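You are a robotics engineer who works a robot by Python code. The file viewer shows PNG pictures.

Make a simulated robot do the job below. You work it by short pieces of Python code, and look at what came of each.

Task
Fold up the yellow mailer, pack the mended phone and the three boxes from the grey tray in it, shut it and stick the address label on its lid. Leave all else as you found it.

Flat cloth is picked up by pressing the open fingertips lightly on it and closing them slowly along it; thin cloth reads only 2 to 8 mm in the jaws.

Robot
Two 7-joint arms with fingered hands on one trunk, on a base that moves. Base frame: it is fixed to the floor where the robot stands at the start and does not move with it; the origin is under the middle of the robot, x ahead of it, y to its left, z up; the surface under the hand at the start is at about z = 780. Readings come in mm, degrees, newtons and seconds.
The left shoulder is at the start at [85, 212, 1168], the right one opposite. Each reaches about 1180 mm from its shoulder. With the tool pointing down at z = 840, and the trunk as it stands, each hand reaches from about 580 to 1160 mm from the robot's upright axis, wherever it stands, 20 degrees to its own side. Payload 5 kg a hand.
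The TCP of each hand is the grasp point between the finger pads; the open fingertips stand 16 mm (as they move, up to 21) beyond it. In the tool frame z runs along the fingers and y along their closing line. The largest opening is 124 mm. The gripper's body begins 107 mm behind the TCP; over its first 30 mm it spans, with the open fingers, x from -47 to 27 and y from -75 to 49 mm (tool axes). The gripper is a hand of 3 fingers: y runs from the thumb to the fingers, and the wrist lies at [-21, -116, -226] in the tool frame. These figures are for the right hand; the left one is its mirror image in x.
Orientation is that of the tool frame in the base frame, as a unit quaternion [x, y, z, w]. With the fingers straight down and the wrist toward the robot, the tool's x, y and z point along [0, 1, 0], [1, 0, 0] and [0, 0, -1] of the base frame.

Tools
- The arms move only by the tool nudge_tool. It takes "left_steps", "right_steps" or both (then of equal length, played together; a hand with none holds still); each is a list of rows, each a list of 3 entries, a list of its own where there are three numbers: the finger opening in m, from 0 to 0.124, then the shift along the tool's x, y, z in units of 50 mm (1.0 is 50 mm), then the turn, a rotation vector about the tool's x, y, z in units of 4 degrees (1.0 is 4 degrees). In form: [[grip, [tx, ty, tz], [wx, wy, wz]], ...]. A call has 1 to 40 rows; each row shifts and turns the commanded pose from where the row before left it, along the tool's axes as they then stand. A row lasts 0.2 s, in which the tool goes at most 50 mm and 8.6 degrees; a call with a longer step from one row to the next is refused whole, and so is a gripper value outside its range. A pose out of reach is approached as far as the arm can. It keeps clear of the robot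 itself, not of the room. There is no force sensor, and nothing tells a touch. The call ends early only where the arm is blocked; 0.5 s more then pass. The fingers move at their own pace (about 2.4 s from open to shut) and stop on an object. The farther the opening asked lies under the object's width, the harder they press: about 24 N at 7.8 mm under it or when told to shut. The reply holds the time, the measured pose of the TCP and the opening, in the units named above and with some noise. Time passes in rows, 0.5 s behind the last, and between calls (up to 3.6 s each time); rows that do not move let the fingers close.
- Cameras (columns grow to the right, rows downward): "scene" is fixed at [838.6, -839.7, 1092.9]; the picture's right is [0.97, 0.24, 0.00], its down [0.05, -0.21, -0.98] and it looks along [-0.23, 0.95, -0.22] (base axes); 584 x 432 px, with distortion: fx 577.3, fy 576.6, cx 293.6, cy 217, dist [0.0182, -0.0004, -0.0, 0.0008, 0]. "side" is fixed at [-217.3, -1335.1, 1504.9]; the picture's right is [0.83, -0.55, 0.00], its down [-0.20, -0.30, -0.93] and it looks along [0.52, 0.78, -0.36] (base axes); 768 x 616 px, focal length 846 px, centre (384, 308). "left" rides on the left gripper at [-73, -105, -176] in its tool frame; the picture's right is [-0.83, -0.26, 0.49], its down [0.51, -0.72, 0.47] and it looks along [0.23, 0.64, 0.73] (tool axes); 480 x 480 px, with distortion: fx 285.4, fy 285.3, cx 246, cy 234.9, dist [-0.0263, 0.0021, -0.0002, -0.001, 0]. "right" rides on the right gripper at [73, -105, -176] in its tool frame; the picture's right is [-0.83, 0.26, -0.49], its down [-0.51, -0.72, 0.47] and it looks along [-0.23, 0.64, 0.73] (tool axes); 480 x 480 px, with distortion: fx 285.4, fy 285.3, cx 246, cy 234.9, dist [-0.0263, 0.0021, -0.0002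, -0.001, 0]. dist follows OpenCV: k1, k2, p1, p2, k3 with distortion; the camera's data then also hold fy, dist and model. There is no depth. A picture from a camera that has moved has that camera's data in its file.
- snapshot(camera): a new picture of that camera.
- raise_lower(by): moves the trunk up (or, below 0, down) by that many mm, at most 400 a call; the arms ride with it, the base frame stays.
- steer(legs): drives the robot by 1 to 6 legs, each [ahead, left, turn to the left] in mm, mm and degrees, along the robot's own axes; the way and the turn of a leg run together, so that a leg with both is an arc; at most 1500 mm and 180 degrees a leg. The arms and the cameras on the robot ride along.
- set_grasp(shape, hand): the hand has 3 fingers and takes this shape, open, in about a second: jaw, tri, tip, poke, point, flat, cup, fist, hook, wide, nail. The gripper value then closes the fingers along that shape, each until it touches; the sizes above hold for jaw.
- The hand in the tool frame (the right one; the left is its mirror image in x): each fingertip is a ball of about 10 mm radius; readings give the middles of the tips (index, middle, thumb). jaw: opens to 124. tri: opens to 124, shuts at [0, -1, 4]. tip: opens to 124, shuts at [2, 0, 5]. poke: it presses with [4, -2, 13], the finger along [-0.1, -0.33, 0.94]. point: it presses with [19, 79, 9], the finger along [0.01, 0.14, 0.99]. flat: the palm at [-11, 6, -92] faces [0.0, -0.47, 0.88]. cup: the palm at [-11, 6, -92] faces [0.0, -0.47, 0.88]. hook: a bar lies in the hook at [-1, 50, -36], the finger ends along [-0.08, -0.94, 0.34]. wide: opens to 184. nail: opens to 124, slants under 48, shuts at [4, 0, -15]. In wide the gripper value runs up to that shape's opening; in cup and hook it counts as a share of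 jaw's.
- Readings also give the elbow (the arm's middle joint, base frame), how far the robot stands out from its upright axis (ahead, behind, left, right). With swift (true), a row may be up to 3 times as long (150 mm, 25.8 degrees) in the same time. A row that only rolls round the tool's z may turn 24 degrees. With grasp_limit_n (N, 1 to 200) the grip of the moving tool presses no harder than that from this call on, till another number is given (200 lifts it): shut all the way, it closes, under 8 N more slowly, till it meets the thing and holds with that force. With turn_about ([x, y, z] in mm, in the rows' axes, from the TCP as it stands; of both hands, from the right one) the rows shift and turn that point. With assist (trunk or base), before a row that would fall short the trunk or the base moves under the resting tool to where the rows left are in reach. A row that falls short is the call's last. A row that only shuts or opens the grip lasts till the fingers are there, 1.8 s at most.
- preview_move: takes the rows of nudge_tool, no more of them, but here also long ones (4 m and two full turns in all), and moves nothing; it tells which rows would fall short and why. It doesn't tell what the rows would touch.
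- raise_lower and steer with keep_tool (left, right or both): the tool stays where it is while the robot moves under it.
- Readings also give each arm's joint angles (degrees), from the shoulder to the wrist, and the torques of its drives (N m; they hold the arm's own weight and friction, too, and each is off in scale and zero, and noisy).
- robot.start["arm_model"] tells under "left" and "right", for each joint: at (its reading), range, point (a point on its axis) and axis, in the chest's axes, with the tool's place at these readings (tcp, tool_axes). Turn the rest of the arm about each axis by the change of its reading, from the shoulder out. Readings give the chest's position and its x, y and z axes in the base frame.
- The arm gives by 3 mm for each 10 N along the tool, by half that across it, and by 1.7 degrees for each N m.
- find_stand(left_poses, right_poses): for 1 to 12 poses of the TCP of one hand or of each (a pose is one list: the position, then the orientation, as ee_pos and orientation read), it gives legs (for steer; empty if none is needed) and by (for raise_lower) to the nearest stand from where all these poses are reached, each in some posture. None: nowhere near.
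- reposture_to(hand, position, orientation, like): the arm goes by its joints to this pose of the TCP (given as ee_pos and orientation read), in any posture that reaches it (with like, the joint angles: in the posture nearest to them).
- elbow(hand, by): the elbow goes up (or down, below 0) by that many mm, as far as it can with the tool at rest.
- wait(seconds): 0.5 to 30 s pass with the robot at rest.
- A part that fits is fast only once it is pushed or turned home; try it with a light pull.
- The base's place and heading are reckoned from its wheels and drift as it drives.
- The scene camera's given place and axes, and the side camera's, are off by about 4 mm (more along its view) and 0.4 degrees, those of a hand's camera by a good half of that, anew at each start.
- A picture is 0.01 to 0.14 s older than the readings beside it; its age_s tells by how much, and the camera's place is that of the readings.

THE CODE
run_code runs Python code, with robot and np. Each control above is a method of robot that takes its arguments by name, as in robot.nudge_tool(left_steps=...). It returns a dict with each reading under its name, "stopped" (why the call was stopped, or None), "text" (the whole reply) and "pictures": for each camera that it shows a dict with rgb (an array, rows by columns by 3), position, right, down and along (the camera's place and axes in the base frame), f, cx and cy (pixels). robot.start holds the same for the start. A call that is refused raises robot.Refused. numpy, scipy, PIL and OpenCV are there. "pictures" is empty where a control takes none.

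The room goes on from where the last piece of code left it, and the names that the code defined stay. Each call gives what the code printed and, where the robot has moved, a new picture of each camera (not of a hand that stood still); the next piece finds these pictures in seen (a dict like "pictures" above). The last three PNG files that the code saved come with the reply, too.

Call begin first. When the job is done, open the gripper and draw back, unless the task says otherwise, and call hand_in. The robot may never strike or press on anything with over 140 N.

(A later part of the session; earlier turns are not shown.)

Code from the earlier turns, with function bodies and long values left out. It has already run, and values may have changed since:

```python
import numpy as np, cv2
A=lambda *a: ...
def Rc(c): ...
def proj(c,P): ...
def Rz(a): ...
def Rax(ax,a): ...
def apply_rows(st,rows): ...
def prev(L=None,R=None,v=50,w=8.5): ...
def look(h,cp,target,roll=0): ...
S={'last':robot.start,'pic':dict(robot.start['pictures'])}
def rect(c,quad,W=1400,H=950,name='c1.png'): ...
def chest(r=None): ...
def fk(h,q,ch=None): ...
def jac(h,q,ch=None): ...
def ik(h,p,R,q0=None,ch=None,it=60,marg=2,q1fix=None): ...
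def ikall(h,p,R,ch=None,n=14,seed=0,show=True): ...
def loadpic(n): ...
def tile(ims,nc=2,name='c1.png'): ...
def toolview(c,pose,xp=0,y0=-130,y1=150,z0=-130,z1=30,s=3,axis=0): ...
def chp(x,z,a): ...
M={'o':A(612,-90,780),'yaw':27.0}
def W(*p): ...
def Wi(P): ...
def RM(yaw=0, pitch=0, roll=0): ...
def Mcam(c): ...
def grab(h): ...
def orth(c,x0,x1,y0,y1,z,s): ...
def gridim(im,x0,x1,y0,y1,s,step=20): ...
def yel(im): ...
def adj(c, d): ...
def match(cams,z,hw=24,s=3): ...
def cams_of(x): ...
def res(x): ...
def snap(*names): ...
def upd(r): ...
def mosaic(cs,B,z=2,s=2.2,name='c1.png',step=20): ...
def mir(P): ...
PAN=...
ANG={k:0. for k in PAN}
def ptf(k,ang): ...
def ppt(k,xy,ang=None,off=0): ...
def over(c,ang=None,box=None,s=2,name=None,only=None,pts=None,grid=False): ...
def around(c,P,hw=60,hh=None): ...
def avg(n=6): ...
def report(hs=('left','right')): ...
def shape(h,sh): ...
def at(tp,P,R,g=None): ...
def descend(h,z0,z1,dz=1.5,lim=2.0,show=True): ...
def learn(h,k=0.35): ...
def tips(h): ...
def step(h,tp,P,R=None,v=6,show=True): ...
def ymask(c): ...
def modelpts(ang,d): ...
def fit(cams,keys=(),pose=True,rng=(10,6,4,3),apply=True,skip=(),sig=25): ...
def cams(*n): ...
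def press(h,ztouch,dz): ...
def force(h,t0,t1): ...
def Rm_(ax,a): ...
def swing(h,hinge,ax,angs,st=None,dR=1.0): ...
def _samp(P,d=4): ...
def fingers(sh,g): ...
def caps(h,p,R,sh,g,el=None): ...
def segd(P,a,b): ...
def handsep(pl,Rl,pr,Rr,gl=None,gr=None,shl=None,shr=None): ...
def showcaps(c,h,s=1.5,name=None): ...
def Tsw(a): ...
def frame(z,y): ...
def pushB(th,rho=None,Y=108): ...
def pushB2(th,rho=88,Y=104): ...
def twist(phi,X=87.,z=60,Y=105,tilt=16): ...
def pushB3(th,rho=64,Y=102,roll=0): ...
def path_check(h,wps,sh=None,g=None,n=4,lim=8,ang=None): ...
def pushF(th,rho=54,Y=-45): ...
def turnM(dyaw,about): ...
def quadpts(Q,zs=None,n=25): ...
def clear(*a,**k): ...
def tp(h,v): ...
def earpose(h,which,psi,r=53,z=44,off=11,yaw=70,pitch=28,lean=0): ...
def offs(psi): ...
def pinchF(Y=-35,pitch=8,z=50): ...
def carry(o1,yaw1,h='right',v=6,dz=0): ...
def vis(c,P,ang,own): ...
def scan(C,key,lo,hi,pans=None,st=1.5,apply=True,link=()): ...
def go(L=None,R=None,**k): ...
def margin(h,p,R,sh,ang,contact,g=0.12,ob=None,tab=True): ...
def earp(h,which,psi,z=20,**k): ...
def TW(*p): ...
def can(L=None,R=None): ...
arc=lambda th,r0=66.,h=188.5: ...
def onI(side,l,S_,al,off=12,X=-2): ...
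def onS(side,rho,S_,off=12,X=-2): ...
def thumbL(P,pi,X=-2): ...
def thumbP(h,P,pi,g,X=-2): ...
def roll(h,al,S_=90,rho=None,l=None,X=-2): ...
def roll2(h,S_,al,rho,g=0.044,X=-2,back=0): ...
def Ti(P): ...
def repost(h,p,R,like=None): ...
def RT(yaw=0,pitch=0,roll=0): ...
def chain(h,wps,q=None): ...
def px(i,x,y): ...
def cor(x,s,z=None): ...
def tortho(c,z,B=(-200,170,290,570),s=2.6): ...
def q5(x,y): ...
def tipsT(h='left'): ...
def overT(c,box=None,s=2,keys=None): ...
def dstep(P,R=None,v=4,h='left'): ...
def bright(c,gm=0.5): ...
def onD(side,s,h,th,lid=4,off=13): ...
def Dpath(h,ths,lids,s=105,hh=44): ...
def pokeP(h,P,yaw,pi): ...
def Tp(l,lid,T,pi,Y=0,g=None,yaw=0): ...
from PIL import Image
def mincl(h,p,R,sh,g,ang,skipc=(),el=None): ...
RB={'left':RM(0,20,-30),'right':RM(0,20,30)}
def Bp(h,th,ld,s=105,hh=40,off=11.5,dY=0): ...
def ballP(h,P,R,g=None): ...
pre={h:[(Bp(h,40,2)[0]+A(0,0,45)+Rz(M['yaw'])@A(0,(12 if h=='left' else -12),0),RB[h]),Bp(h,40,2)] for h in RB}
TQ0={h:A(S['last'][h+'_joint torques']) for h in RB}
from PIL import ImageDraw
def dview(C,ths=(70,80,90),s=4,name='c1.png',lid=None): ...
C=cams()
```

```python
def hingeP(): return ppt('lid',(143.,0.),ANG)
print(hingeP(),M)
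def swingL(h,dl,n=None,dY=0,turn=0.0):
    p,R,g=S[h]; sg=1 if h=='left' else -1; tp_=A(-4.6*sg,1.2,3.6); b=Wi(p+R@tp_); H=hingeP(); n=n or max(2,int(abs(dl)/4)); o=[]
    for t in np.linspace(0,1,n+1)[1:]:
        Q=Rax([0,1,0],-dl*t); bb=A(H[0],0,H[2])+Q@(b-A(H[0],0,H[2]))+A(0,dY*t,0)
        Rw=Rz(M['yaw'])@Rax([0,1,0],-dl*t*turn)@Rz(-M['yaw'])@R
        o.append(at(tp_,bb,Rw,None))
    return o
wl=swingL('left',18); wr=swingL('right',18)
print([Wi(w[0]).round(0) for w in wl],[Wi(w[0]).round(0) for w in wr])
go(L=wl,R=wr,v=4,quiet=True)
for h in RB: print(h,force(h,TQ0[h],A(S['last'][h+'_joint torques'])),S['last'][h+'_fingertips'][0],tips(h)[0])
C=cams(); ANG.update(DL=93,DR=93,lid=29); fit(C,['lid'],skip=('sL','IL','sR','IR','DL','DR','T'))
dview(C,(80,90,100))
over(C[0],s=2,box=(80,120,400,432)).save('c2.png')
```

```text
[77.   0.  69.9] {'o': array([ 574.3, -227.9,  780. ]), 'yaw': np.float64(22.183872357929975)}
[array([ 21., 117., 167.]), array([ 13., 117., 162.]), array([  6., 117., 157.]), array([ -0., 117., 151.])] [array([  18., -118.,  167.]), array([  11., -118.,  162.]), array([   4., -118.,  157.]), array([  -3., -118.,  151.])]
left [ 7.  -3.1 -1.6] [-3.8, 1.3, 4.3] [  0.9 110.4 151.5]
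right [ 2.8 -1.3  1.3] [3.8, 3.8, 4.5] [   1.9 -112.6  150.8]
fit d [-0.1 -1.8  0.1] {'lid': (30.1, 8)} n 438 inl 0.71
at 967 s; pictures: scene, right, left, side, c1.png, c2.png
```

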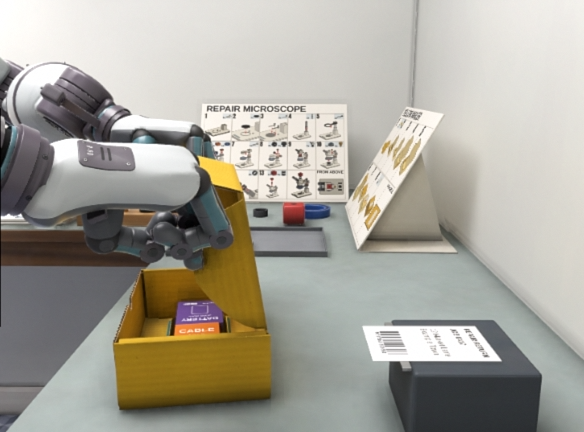

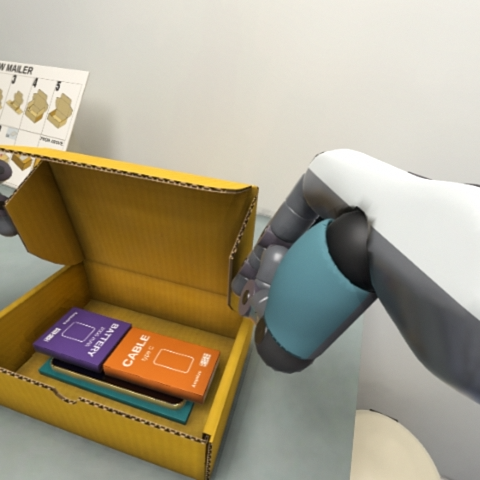

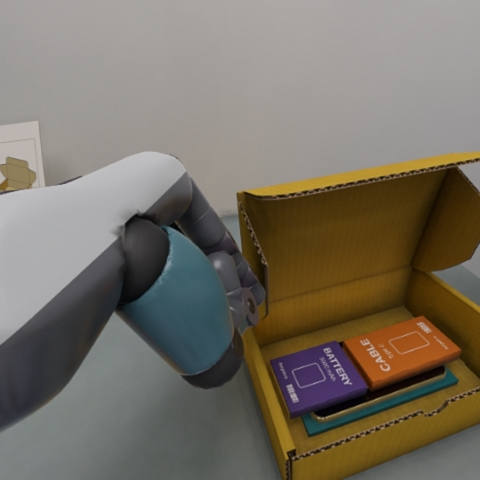

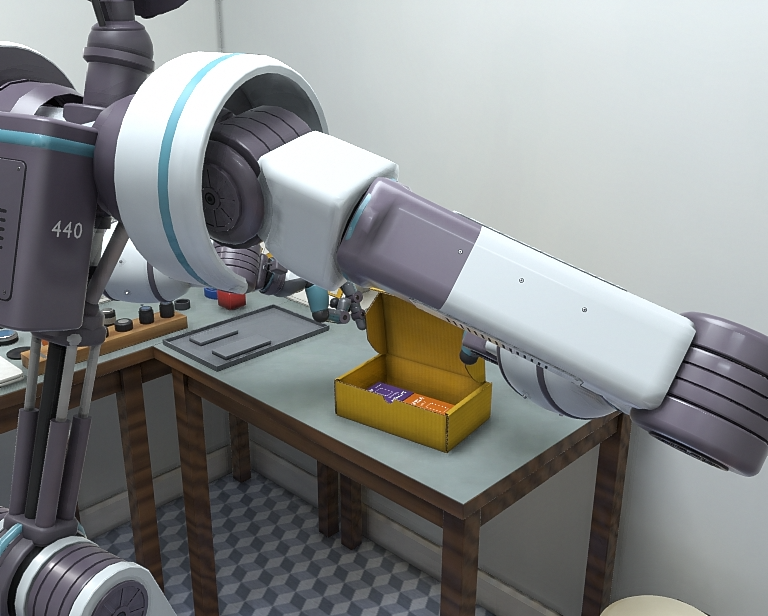

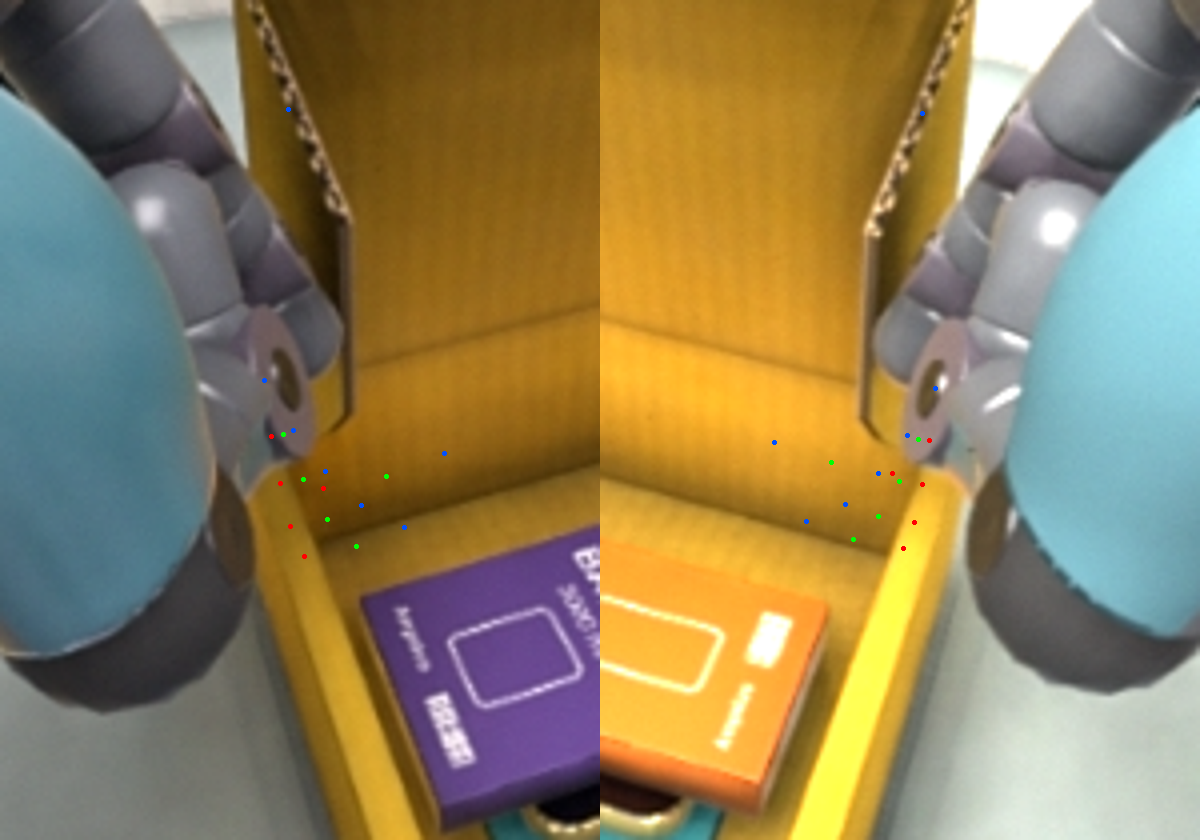

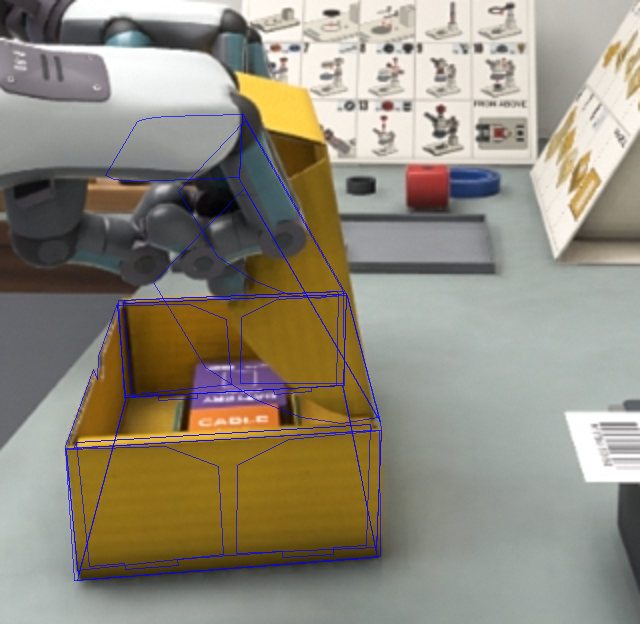

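```python
ANG.update(lid=13); fit(C,['lid'],skip=('sL','IL','sR','IR','DL','DR','T')); dview(C,(80,90,100),name='c3.png')
wl=swingL('left',-15); wr=swingL('right',-15)
go(L=wl,R=wr,v=6,quiet=True)
go(L=[Bp('left',t,l,off=o) for t,l,o in ((80,6,10),(62,4,11),(40,3,12))],R=[Bp('right',t,l,off=o) for t,l,o in ((82,6,10),(68,4,11),(45,3,12))],v=8,quiet=True)
go(L=(W(40,215,235),),R=(W(50,-165,185),),v=20)
C=cams(); ANG.update(DL=60,DR=66,lid=4,T=63); fit(C,['lid','T'],skip=('sL','IL','sR','IR','DL','DR'))
dview(C,(55,65,75))
```

```text
fit d [-0.  0. -0.] {'lid': (10.6, 96)} n 550 inl 0.71
left p [ 39.4 214.3 235.7] err [-0.6 -0.7  0.7] rot [ 0.  -0.  -0.2] g 0.0 tips [[41.0, 209.0, 234.0], [22.0, 254.0, 274.0], [19.0, 232.0, 279.0]] elb [-393.  703.  388.] q [ 67.  61. -68. 128.  20. -40.  85.]
right p [  49.8 -165.2  185.9] err [-0.2 -0.2  0.9] rot [-0.2  0.2  0.3] g 0.1 tips [[51.0, -158.0, 185.0], [32.0, -205.0, 225.0], [30.0, -183.0, 229.0]] elb [-422. -594.  438.] q [ 34.  78. -42. 125.  11. -25.  94.]
fit d [ 1.7  0.5 -0.9] {'lid': (3.3, 52), 'T': (49.2, 27)} n 366 inl 0.73
at 973 s; pictures: scene, right, left, side, c3.png, c1.png
```

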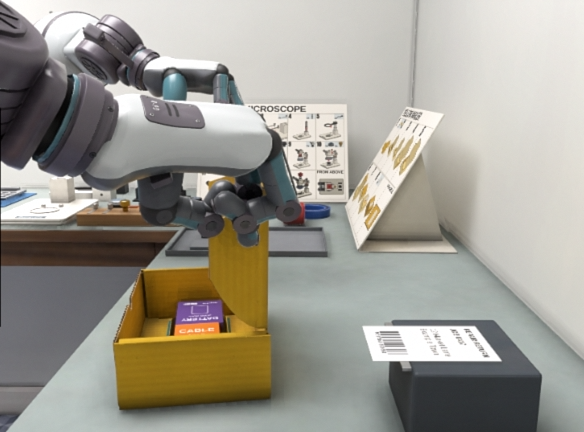

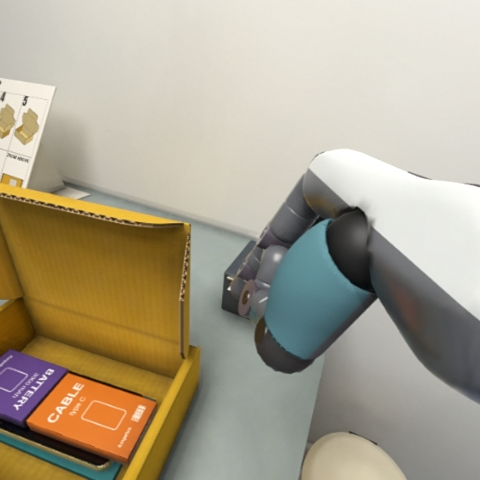

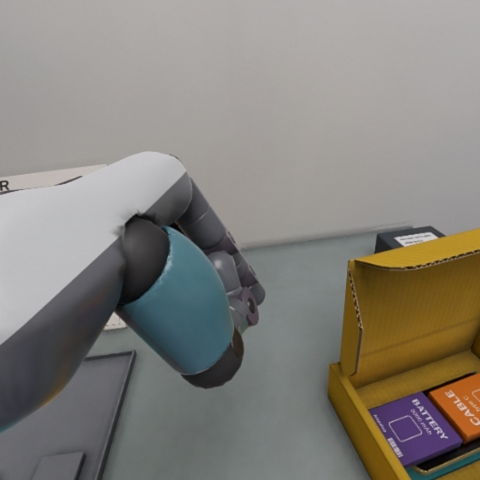

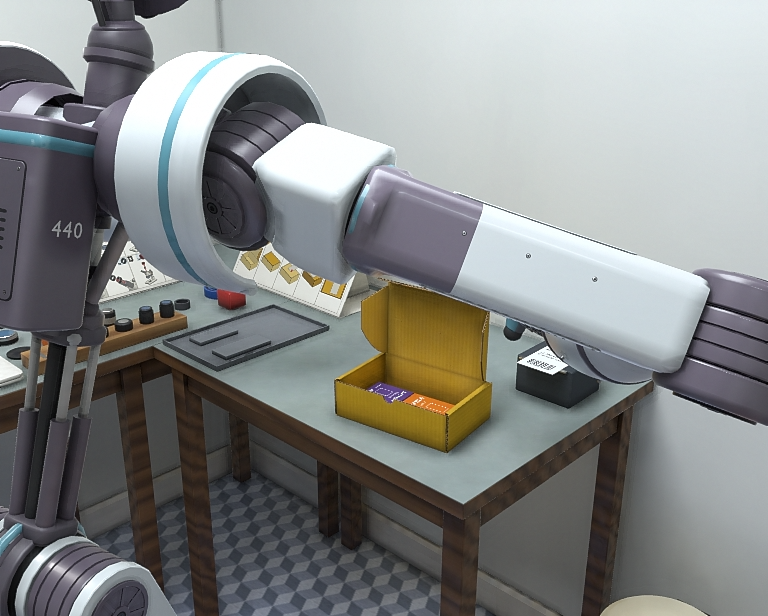

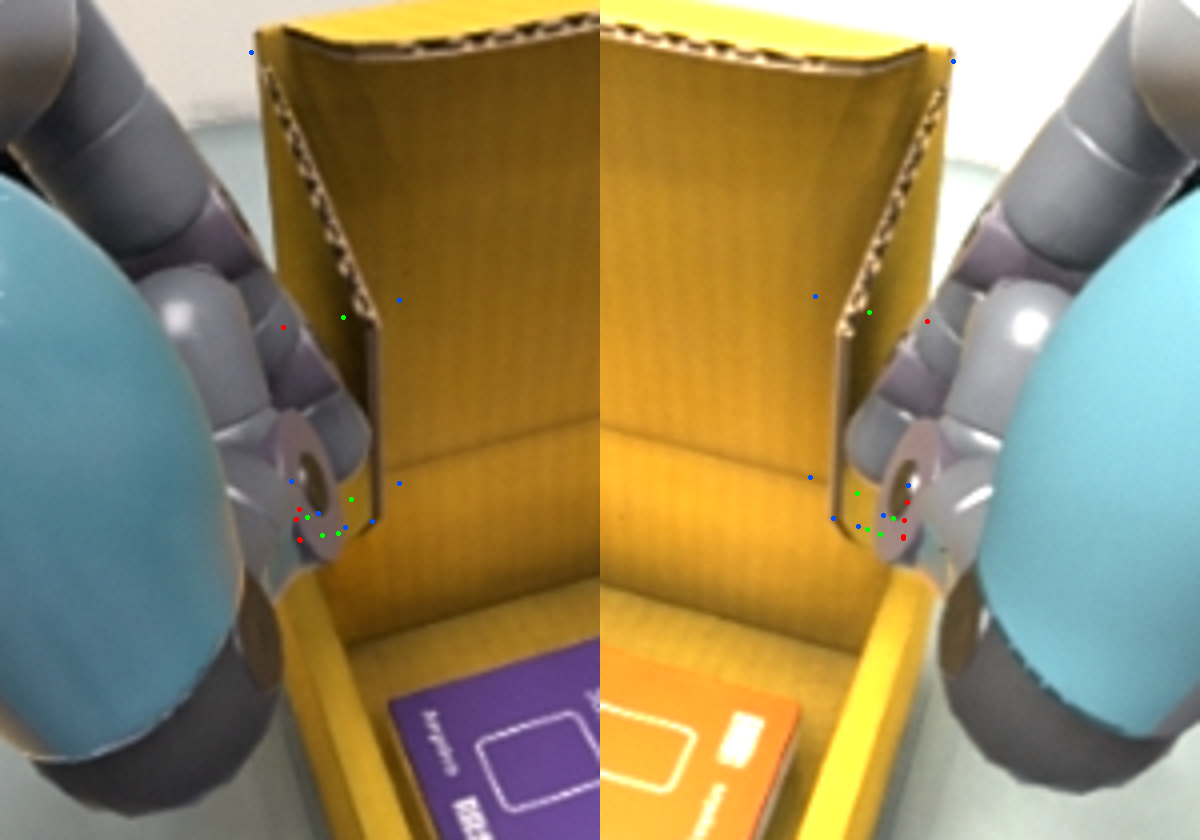

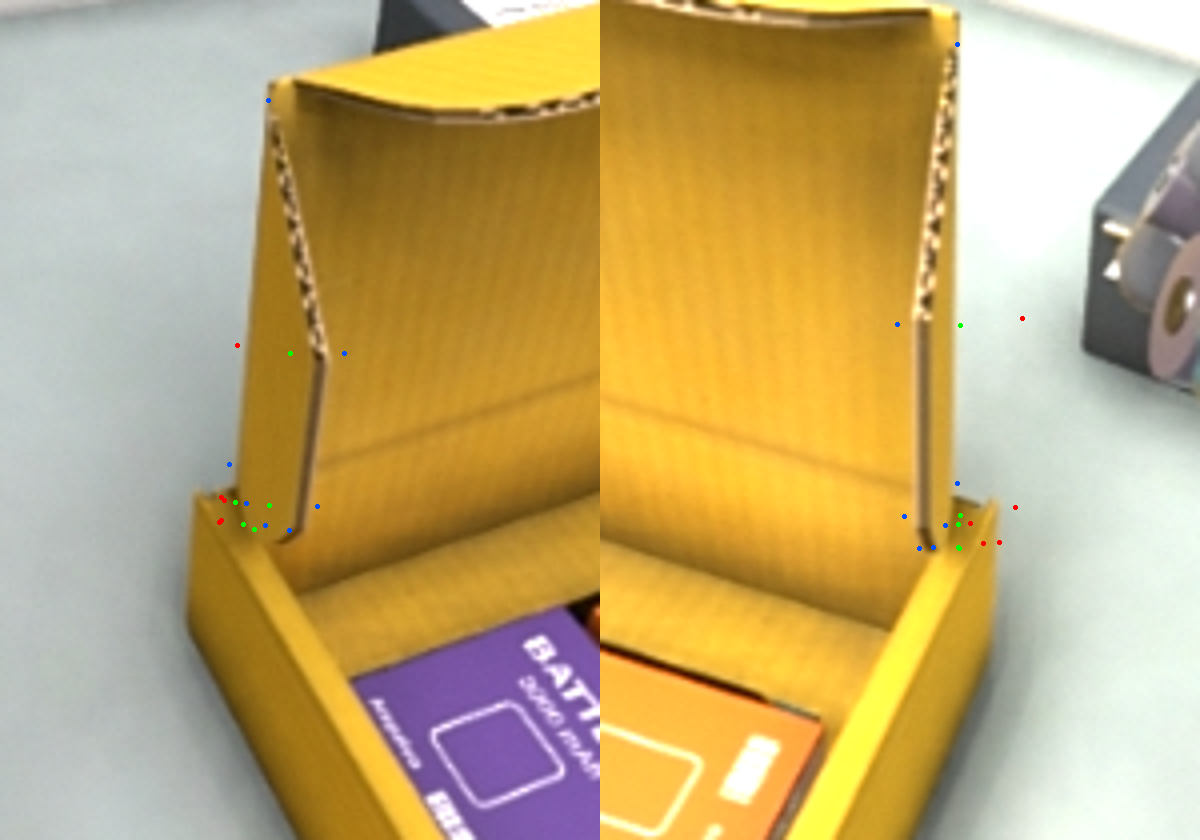

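```python
ANG.update(DL=70,DR=71,T=63,lid=3)
from scipy.optimize import brentq
def tipoff(g): 
    f=fingers('tip',g); return f[0][2]*A(-1,1,1),f[1][2]*A(-1,1,1)
def Tco(P,lid,T):
    a=dict(ANG,lid=lid,T=T); o=ppt('T',(287.,0.),a); e=ppt('T',(288.,0.),a)-o; nn=ppt('T',(287.,0.),a,-1)-o
    return (P-o)@e,(P-o)@nn
def strad(R,g,lid,T,th=91,hh=38,off=9.5,gap=11):
    tt,ti=tipoff(g); Rm=Rz(-M['yaw'])@R; d=Rm@(ti-tt)
    f=lambda s: Tco(onD('L',s,hh,th,lid,off)+d,lid,T)[1]-gap
    s=brentq(f,40,170); Pt=onD('L',s,hh,th,lid,off); return at(tt,Pt,R,g),s,Tco(Pt+d,lid,T)[0],(Pt+d)[1]
SS=[(8,64),(25,68),(40,70),(57,70)]
for yaw,pi,sp in ((-65,55,0),(-55,55,0),(-50,55,-12),(-50,55,12),(-40,58,15),(-40,58,-15),(-60,62,0),(-75,55,0)):
  for g in (0.05,):
    R=RM(yaw,pi)@Rz(sp); q=None; o_=[]
    for lid,T in SS:
        w,s,l,Y=strad(R,g,lid,T); q,e,el=ik('left',w[0],w[1],q)
        mc=mincl('left',w[0],w[1],'tip',g,dict(lid=lid,T=T,DL=91,DR=91),('ix2','th2'),el)
        print(yaw,pi,sp,g,'lid',lid,'s %.0f l %.0f Y %.0f'%(s,l,Y),'%.0f %s'%mc,q.round(0),round(e),el.round(0))
```

```text
-65 55 0 0.05 lid 8 s 110 l 25 Y 75 16 ix1-T [ 60.  49. -67. 107. -10.  19.  67.] 0 [   1.  230. 1084.]
-65 55 0 0.05 lid 25 s 111 l 7 Y 75 19 md1-lid [ 55.  50. -65. 109. -10.  19.  64.] 0 [ -23.  225. 1072.]
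-65 55 0 0.05 lid 40 s 117 l -5 Y 75 17 md1-lid [ 51.  51. -64. 111. -10.  19.  61.] 0 [ -43.  219. 1061.]
-65 55 0 0.05 lid 57 s 130 l -14 Y 75 19 md1-lid [ 46.  51. -62. 112. -10.  19.  58.] 0 [ -65.  209. 1047.]
-55 55 0 0.05 lid 8 s 108 l 18 Y 79 16 ix1-T [ 50.  47. -57. 112. -21.   8.  73.] 0 [ -29.  206. 1043.]
-55 55 0 0.05 lid 25 s 111 l 1 Y 79 20 th1-DL [ 45.  48. -55. 115. -22.   7.  71.] 0 [ -55.  198. 1031.]
-55 55 0 0.05 lid 40 s 119 l -10 Y 79 20 md1-lid [ 40.  48. -53. 116. -23.   8.  69.] 0 [ -79.  187. 1019.]
-55 55 0 0.05 lid 57 s 133 l -18 Y 79 22 md1-lid [ 34.  48. -50. 117. -24.   9.  66.] 0 [-107.  170. 1003.]
-50 55 -12 0.05 lid 8 s 103 l 3 Y 91 16 ix1-T [ 44.  45. -53. 116. -28.  -6.  85.] 0 [ -47.  184. 1015.]
-50 55 -12 0.05 lid 25 s 112 l -13 Y 91 17 th1-DL [ 39.  46. -51. 119. -30.  -6.  84.] 0 [ -75.  175. 1005.]
-50 55 -12 0.05 lid 40 s 125 l -21 Y 91 22 th1-DL [ 33.  46. -48. 121. -33.  -6.  84.] 0 [-102.  162.  993.]
-50 55 -12 0.05 lid 57 s 142 l -25 Y 91 21 th1-T [ 25.  45. -44. 122. -36.  -3.  82.] 0 [-137.  137.  976.]
-50 55 12 0.05 lid 8 s 113 l 28 Y 72 13 md1-T [ 52.  48. -60. 113. -24.   8.  68.] 0 [ -26.  213. 1054.]
-50 55 12 0.05 lid 25 s 112 l 10 Y 72 17 md1-T [ 46.  49. -57. 116. -25.   8.  65.] 0 [ -53.  204. 1039.]
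-50 55 12 0.05 lid 40 s 118 l -2 Y 72 19 md1-lid [ 41.  49. -55. 117. -26.   9.  63.] 0 [ -75.  193. 1025.]
-50 55 12 0.05 lid 57 s 129 l -11 Y 72 19 md1-lid [ 35.  48. -52. 117. -27.  10.  60.] 0 [-102.  176. 1008.]
-40 58 15 0.05 lid 8 s 111 l 25 Y 75 11 md1-T [ 43.  45. -52. 117. -41.   0.  75.] 0 [ -51.  181. 1011.]
-40 58 15 0.05 lid 25 s 111 l 8 Y 75 16 md1-T [ 37.  45. -49. 119. -43.   1.  73.] 0 [-80. 165. 995.]
-40 58 15 0.05 lid 40 s 118 l -4 Y 75 19 th1-DL [ 31.  44. -45. 120. -44.   3.  71.] 0 [-106.  148.  980.]
-40 58 15 0.05 lid 57 s 130 l -13 Y 75 21 th1-T [ 24.  42. -41. 120. -46.   6.  68.] 0 [-137.  119.  960.]
-40 58 -15 0.05 lid 8 s 101 l -1 Y 102 13 th1-DL [ 37.  42. -51. 119. -45. -19.  98.] 0 [-63. 154. 983.]
-40 58 -15 0.05 lid 25 s 110 l -16 Y 102 14 th1-DL [ 33.  43. -49. 121. -48. -19.  98.] 0 [-90. 146. 976.]
-40 58 -15 0.05 lid 40 s 124 l -25 Y 102 21 th1-DL [ 28.  43. -47. 123. -52. -18.  99.] 0 [-118.  132.  968.]
-40 58 -15 0.05 lid 57 s 143 l -28 Y 102 18 th1-T [ 20.  41. -43. 124. -59. -16. 102.] 0 [-157.  103.  953.]
-60 62 0 0.05 lid 8 s 106 l 25 Y 83 14 ix1-T [ 42.  42. -46. 107. -26.  22.  73.] 0 [-41. 167. 995.]
-60 62 0 0.05 lid 25 s 106 l 5 Y 83 18 ix1-T [ 37.  43. -45. 109. -26.  22.  71.] 0 [-66. 157. 986.]
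-60 62 0 0.05 lid 40 s 113 l -8 Y 83 20 ix1-lid [ 33.  43. -43. 110. -26.  23.  68.] 0 [-88. 148. 978.]
-60 62 0 0.05 lid 57 s 125 l -17 Y 83 23 md1-lid [ 28.  42. -42. 111. -26.  24.  65.] 0 [-111.  133.  968.]
-75 55 0 0.05 lid 8 s 113 l 32 Y 73 17 ix1-T [ 71.  49. -79. 101.  -3.  31.  64.] 0 [  38.  246. 1127.]
-75 55 0 0.05 lid 25 s 111 l 14 Y 73 17 md1-lid [ 68.  50. -78. 104.  -3.  30.  61.] 0 [  18.  244. 1115.]
-75 55 0 0.05 lid 40 s 115 l 1 Y 73 14 md1-lid [ 64.  51. -77. 105.  -3.  30.  58.] 0 [   2.  241. 1105.]
-75 55 0 0.05 lid 57 s 125 l -9 Y 73 17 md1-lid [ 60.  51. -77. 106.  -3.  30.  55.] 0 [ -15.  236. 1092.]
at 973 s; pictures: none, as the robot has not moved
```

```python
def RS(lid): return Rz(M['yaw'])@Rax([0,1,0],-0.5*(lid-8))@Rz(-M['yaw'])@RM(-66,55)
GS=0.05
q=A(S['last']['left_joint angles']); q=None
for lid,T in ((4,63),(8,63.5),(20,67),(32,70),(44,70),(52,70)):
    w,s,l,Y=strad(RS(lid),GS,lid,T); q,e,el=ik('left',w[0],w[1],q)
    mc=mincl('left',w[0],w[1],'tip',GS,dict(lid=lid,T=T,DL=91,DR=91),('ix2','th2'),el)
    print('lid',lid,'s %.0f l %.0f Y %.0f'%(s,l,Y),'%.0f %s'%mc,q.round(0),round(e),el.round(0),Wi(w[0]))
w0=strad(RS(4),GS,4,63,gap=16)[0]
sb=(w0[0]+Rz(M['yaw'])@A(0,75,15),w0[1])
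print(Wi(sb[0])); 
wl=[(W(30,215,230),RM(-25,35,-15)),(W(28,195,218),RM(-50,50,-3)),sb]
path_check('left',wl,sh='tip',g=0.124,lim=20); chain('left',wl,A(S['last']['left_joint angles']))
print(can(L=wl))
```

```text
lid 4 s 111 l 28 Y 75 16 ix1-T [ 65.  49. -72. 106.  -5.  20.  66.] 0 [  16.  238. 1103.] [ 44.1  97.5 211.3]
lid 8 s 111 l 26 Y 75 16 ix1-T [ 62.  49. -70. 107.  -6.  20.  63.] 0 [   6.  235. 1095.] [ 35.4  97.5 207.9]
lid 20 s 109 l 18 Y 75 18 ix1-T [ 55.  49. -65. 108.  -7.  22.  55.] 0 [ -21.  223. 1068.] [ 11.5  97.5 194.4]
lid 32 s 109 l 12 Y 75 19 md1-T [ 48.  49. -60. 109.  -8.  24.  47.] 0 [ -45.  207. 1044.] [ -9.6  97.5 178.3]
lid 44 s 111 l 6 Y 75 18 md1-lid [ 42.  48. -56. 109.  -9.  28.  40.] 0 [ -66.  190. 1022.] [-28.   97.5 159.7]
lid 52 s 112 l 3 Y 75 17 md1-lid [ 39.  47. -54. 108. -10.  31.  35.] 0 [ -78.  178. 1008.] [-38.4  97.5 145.6]
[ 43.9 172.5 231.9]
 tcpT [-39. 124. 230.] q [ 68.  64. -73. 124.  11. -18.  70.] 0 elb [ -75.  276. 1180.] wristT [-226.  259.  338.]
 tcpT [-37. 104. 218.] q [ 55.  60. -62. 115.  -4.   9.  65.] 0 elb [ -82.  254. 1124.] wristT [-202.  290.  274.]
 tcpT [-18.  84. 232.] q [ 65.  56. -70. 105.  -5.  27.  69.] 0 elb [ -27.  258. 1134.] wristT [-137.  307.  269.]
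True
at 973 s; pictures: scene, side
```

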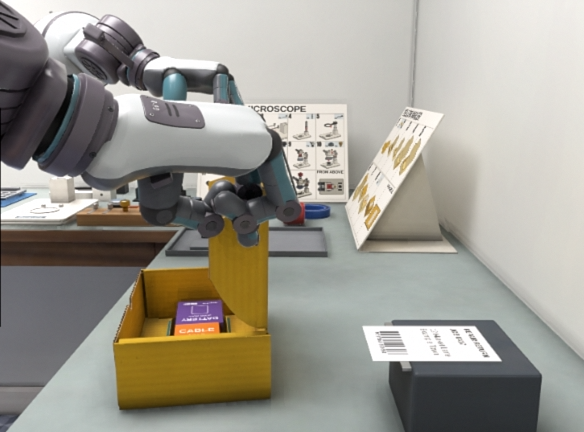

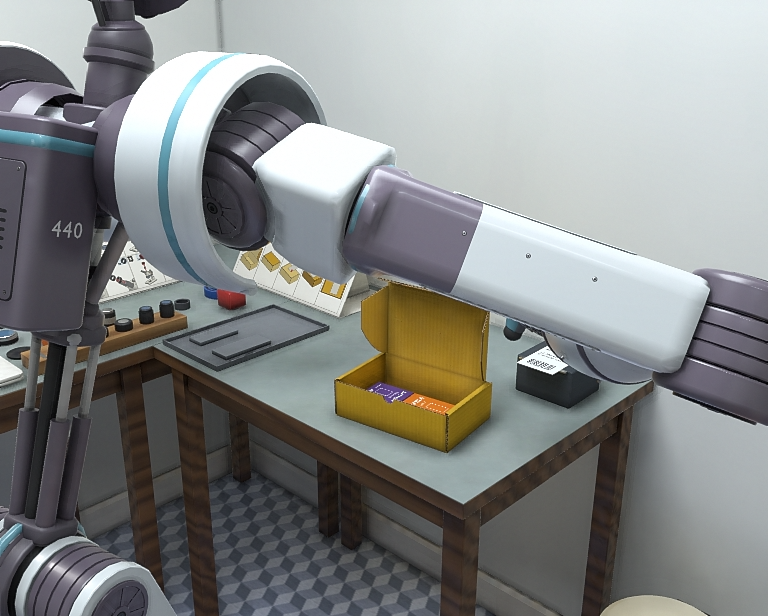

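```python
shape('left','tip'); upd(robot.wait(seconds=1.0)); print(S['last']['left_fingertips'])
go(L=[(w[0],w[1],GS) for w in wl],v=15,w=5)
upd(robot.wait(seconds=1.0)); print(S['last']['left_fingertips'],tipoff(GS)); learn('left')
C=cams(); fit(C,['lid','T'],skip=('sL','IL','sR','IR','DL','DR'))
tile([over(c,s=1.4) for c in C],2,'c1.png')
```

```text
[[0.2, 69.0, 3.7], [13.2, -3.9, -56.7], [0.0, -72.2, 2.0]]
left p [ 44.  172.1 231. ] err [ 0.1 -0.5 -0.9] rot [-0.   0.  -0.1] g 50.0 tips [[53.0, 150.0, 256.0], [37.0, 221.0, 261.0], [36.0, 188.0, 201.0]] elb [-386.  673.  354.] q [ 65.  56. -69. 105.  -6.  26.  69.]
[[-1.5, 34.1, 4.8], [12.5, -3.1, -56.6], [0.3, -34.3, 3.1]] (array([ -0. , -35.7,   3.8]), array([-2. , 33.8,  5. ]))
fit d [-2.2 -1.3  1.8] {'lid': (1.3, 69), 'T': (66.8, 45)} n 364 inl 0.68
at 979 s; pictures: scene, left, side, c1.png
```

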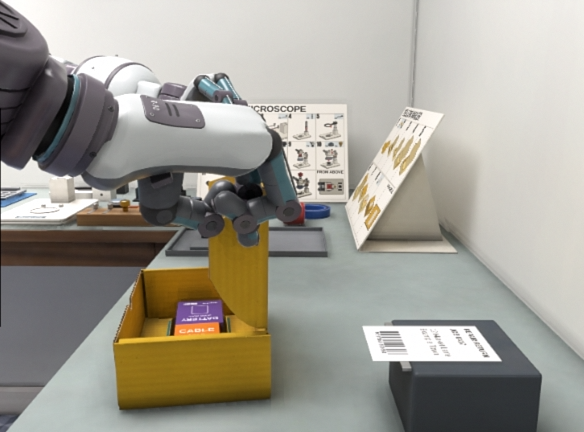

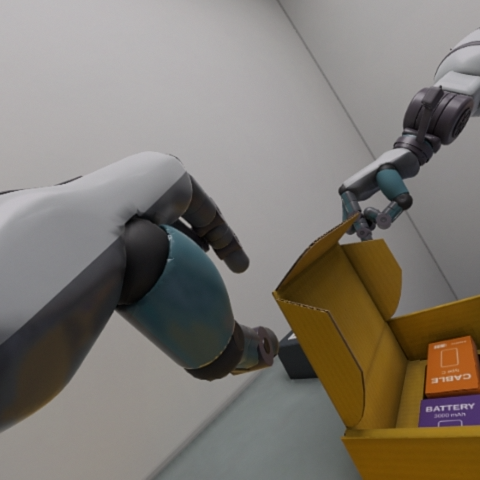

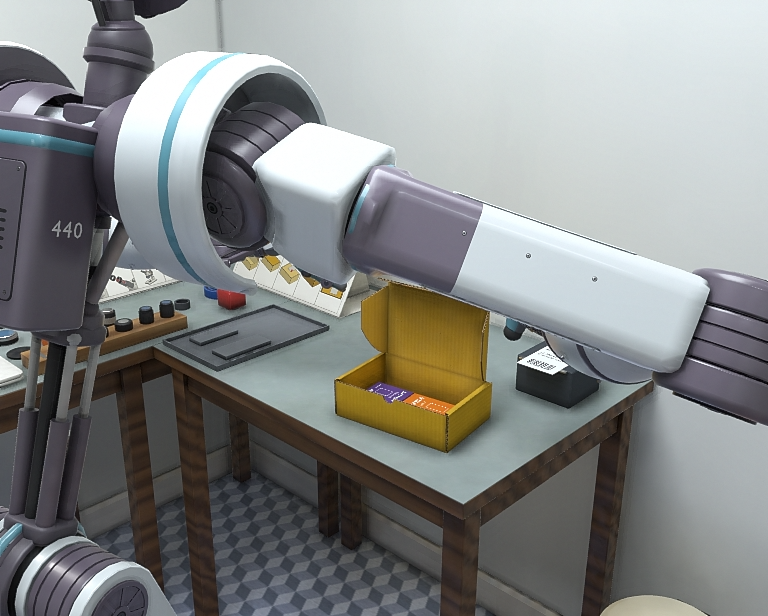

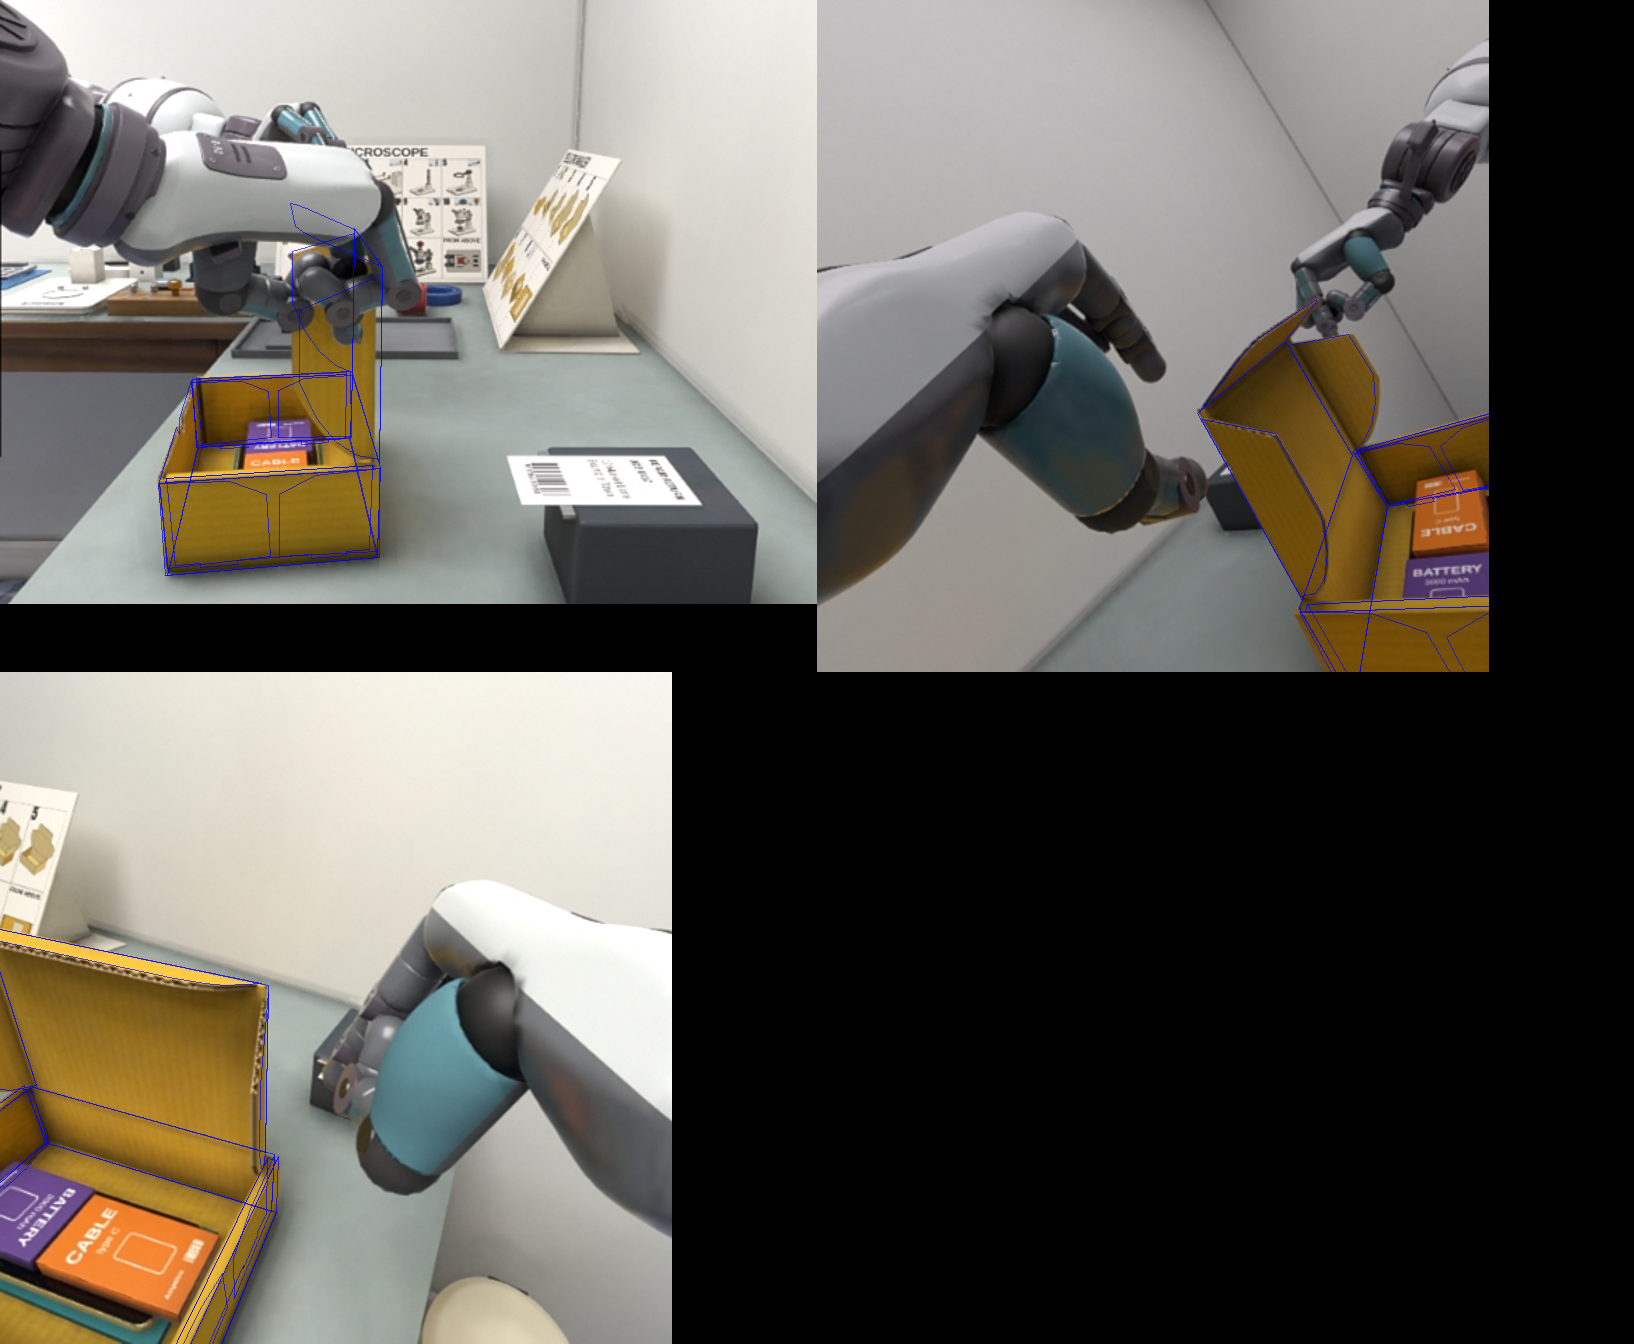

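```python
M['o']=A(575.5,-228.5,780); M['yaw']=21.6; ANG.update(lid=3,T=64,DL=70,DR=71)
RB={'left':RM(0,20,-30),'right':RM(0,20,30)}
def tipoff(g): return A(0,-34.5,3.2),A(-1.5,34,4.8)
def SL(lid,T,th=91,gap=11.5,off=12,hh=38): return strad(RS(lid),GS,lid,T,th,hh,off,gap)
w=SL(3,64,70,20,20); print(w[1:],Wi(w[0][0]))
go(L=w[0],R=Bp('right',70,3,hh=38,off=18),v=12,quiet=True); learn('left'); learn('right')
TQ0={h:A(S['last'][h+'_joint torques']) for h in RB}
go(L=[SL(3,64,70,18,12)[0],SL(4,64,81,16,12)[0],SL(6,64,90,14,12)[0]],R=[Bp('right',70,3,hh=38,off=10),Bp('right',81,4,hh=38,off=9.5),Bp('right',90,6,hh=38,off=9)],v=4,quiet=True)
for h in RB: print(h,force(h,TQ0[h],A(S['last'][h+'_joint torques'])),S['last'][h+'_fingertips'],tips(h).round(1).tolist())
C=cams(); ANG.update(DL=90,DR=90,lid=6); fit(C,['lid'],pose=False,skip=('sL','IL','sR','IR','DL','DR','T'))
def big(c,box=None,s=2,k=1.4,only=None):
    c2=dict(c); c2['rgb']=np.clip(c['rgb']*k,0,255).astype('uint8'); return over(c2,s=s,box=box,only=only)
tile([big(C[1],(160,160,480,480),2.6,1.7),big(C[2],(0,140,320,460),2.6,1.2)],2,'c1.png')
```

```text
(117.21975347241795, np.float64(21.823794976752968), np.float64(98.58999255009965)) [ 55.4 120.6 216.7]
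left [0.9 3.2 3.7] [[-1.5, 34.1, 4.8], [12.5, -3.1, -56.6], [0.6, -35.7, 3.7]] [[47.1, 79.7, 238.5], [30.6, 150.7, 243.7], [31.4, 118.0, 182.3]]
right [-2.4 -3.7  1.5] [[4.4, 2.0, 3.9], [-13.1, -3.5, -56.7], [7.6, -4.3, -49.7]] [[33.2, -113.7, 173.5], [13.3, -159.0, 213.0], [11.1, -137.6, 216.7]]
fit d [ 0. -0.  0.] {'lid': (6.5, 52)} n 311 inl 0.59
at 983 s; pictures: scene, right, left, side, c1.png
```

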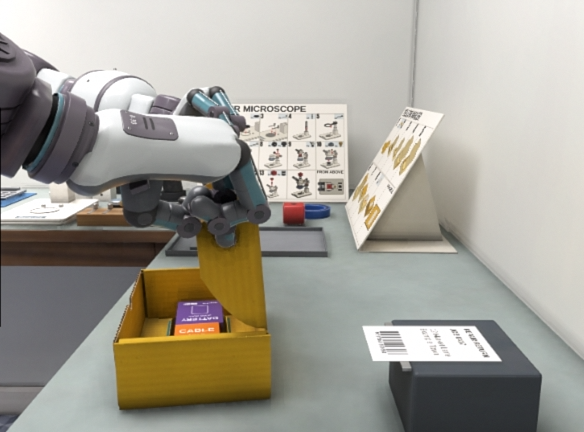

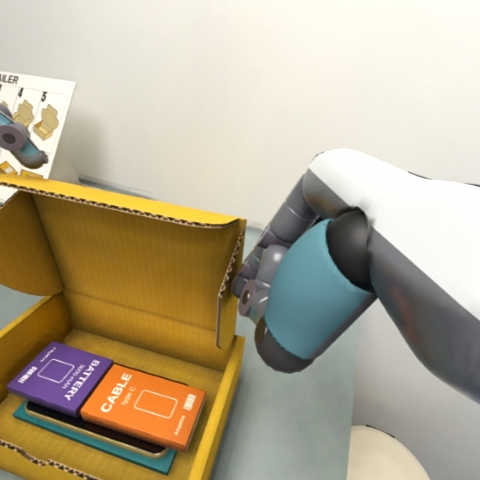

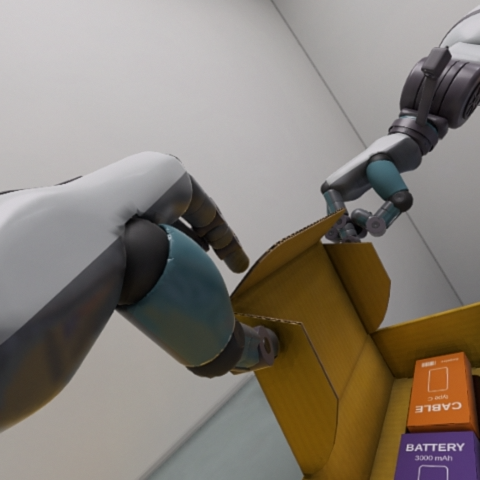

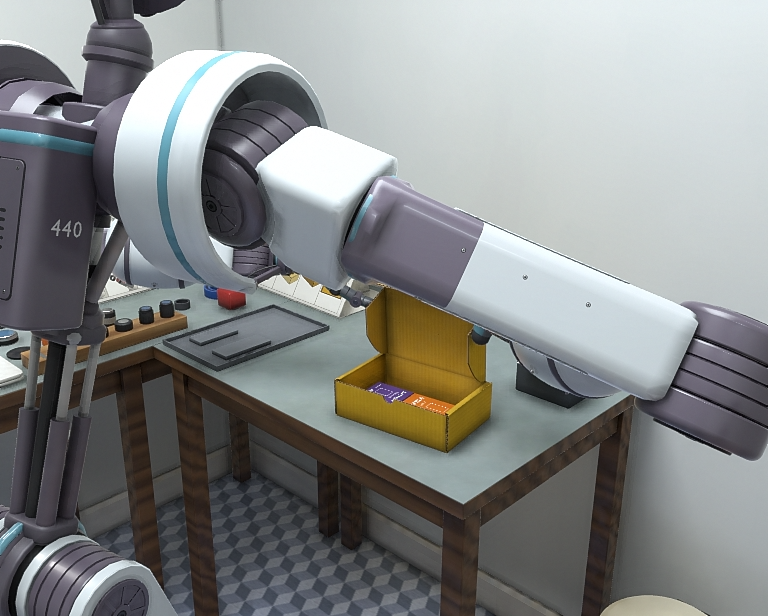

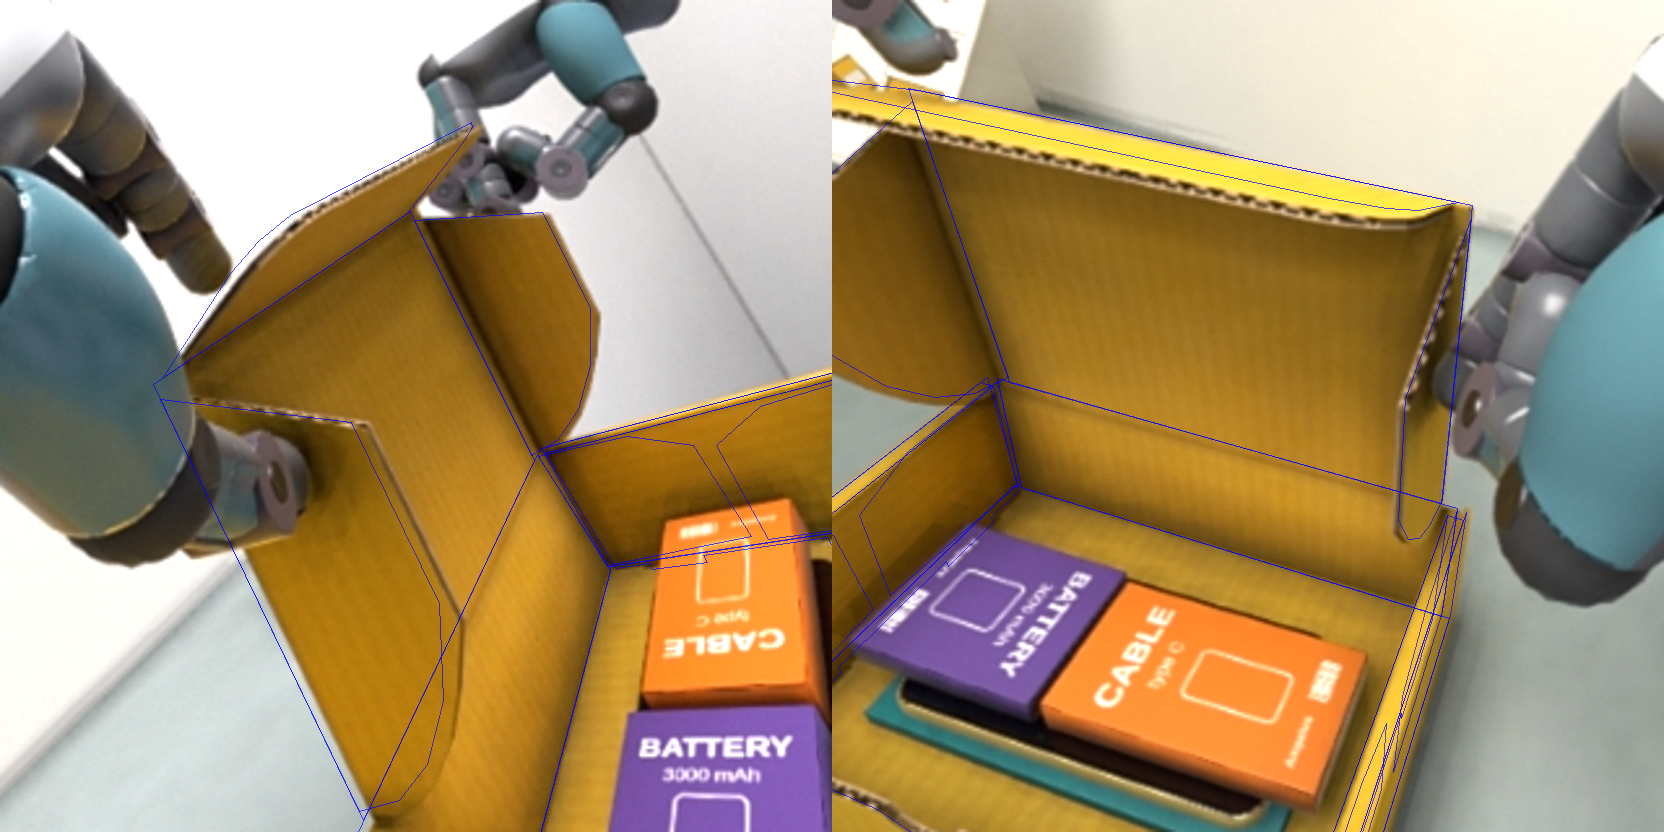

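```python
import copy
def fit1(cs,keys,**k):
    M0=copy.deepcopy(M); A0=dict(ANG)
    for _ in range(2): fit(cs,keys,skip=('sL','IL','sR','IR'),**k)
    out=(copy.deepcopy(M),dict(ANG)); 
    ims=[big(c,(160,160,480,480) if c.get('hand')=='left' else (0,140,320,460),2.6,1.5) for c in cs]
    M.update(M0); ANG.update(A0); return out,ims
ANG['T']=70
o1,i1=fit1([C[1]],['lid','T','DL','DR']); o2,i2=fit1([C[2]],['lid','T','DL','DR'])
print(o1[0],o2[0])
tile(i1+i2,2,'c1.png')
```

```text
fit d [-0.7 -3.  -0.8] {'lid': (7.1, 22), 'T': (66.0, 23), 'DL': (90.0, 21), 'DR': (95.3, 19)} n 111 inl 0.94
fit d [-0.1  0.   0. ] {'lid': (7.1, 22), 'T': (66.0, 24), 'DL': (90.0, 21), 'DR': (95.2, 19)} n 111 inl 0.95
fit d [-7.  -2.5  0.5] {'lid': (4.0, 44), 'T': (71.5, 37), 'DL': (93.6, 8), 'DR': (101.3, 9)} n 187 inl 0.81
fit d [-0.3  0.  -0. ] {'lid': (3.9, 44), 'T': (71.6, 37), 'DL': (93.4, 9), 'DR': (113.4, 9)} n 189 inl 0.81
{'o': array([ 575.9, -231.5,  780. ]), 'yaw': np.float64(20.751717819690086)} {'o': array([ 569.6, -233.5,  780. ]), 'yaw': np.float64(22.138019071595167)}
at 983 s; pictures: c1.png
```

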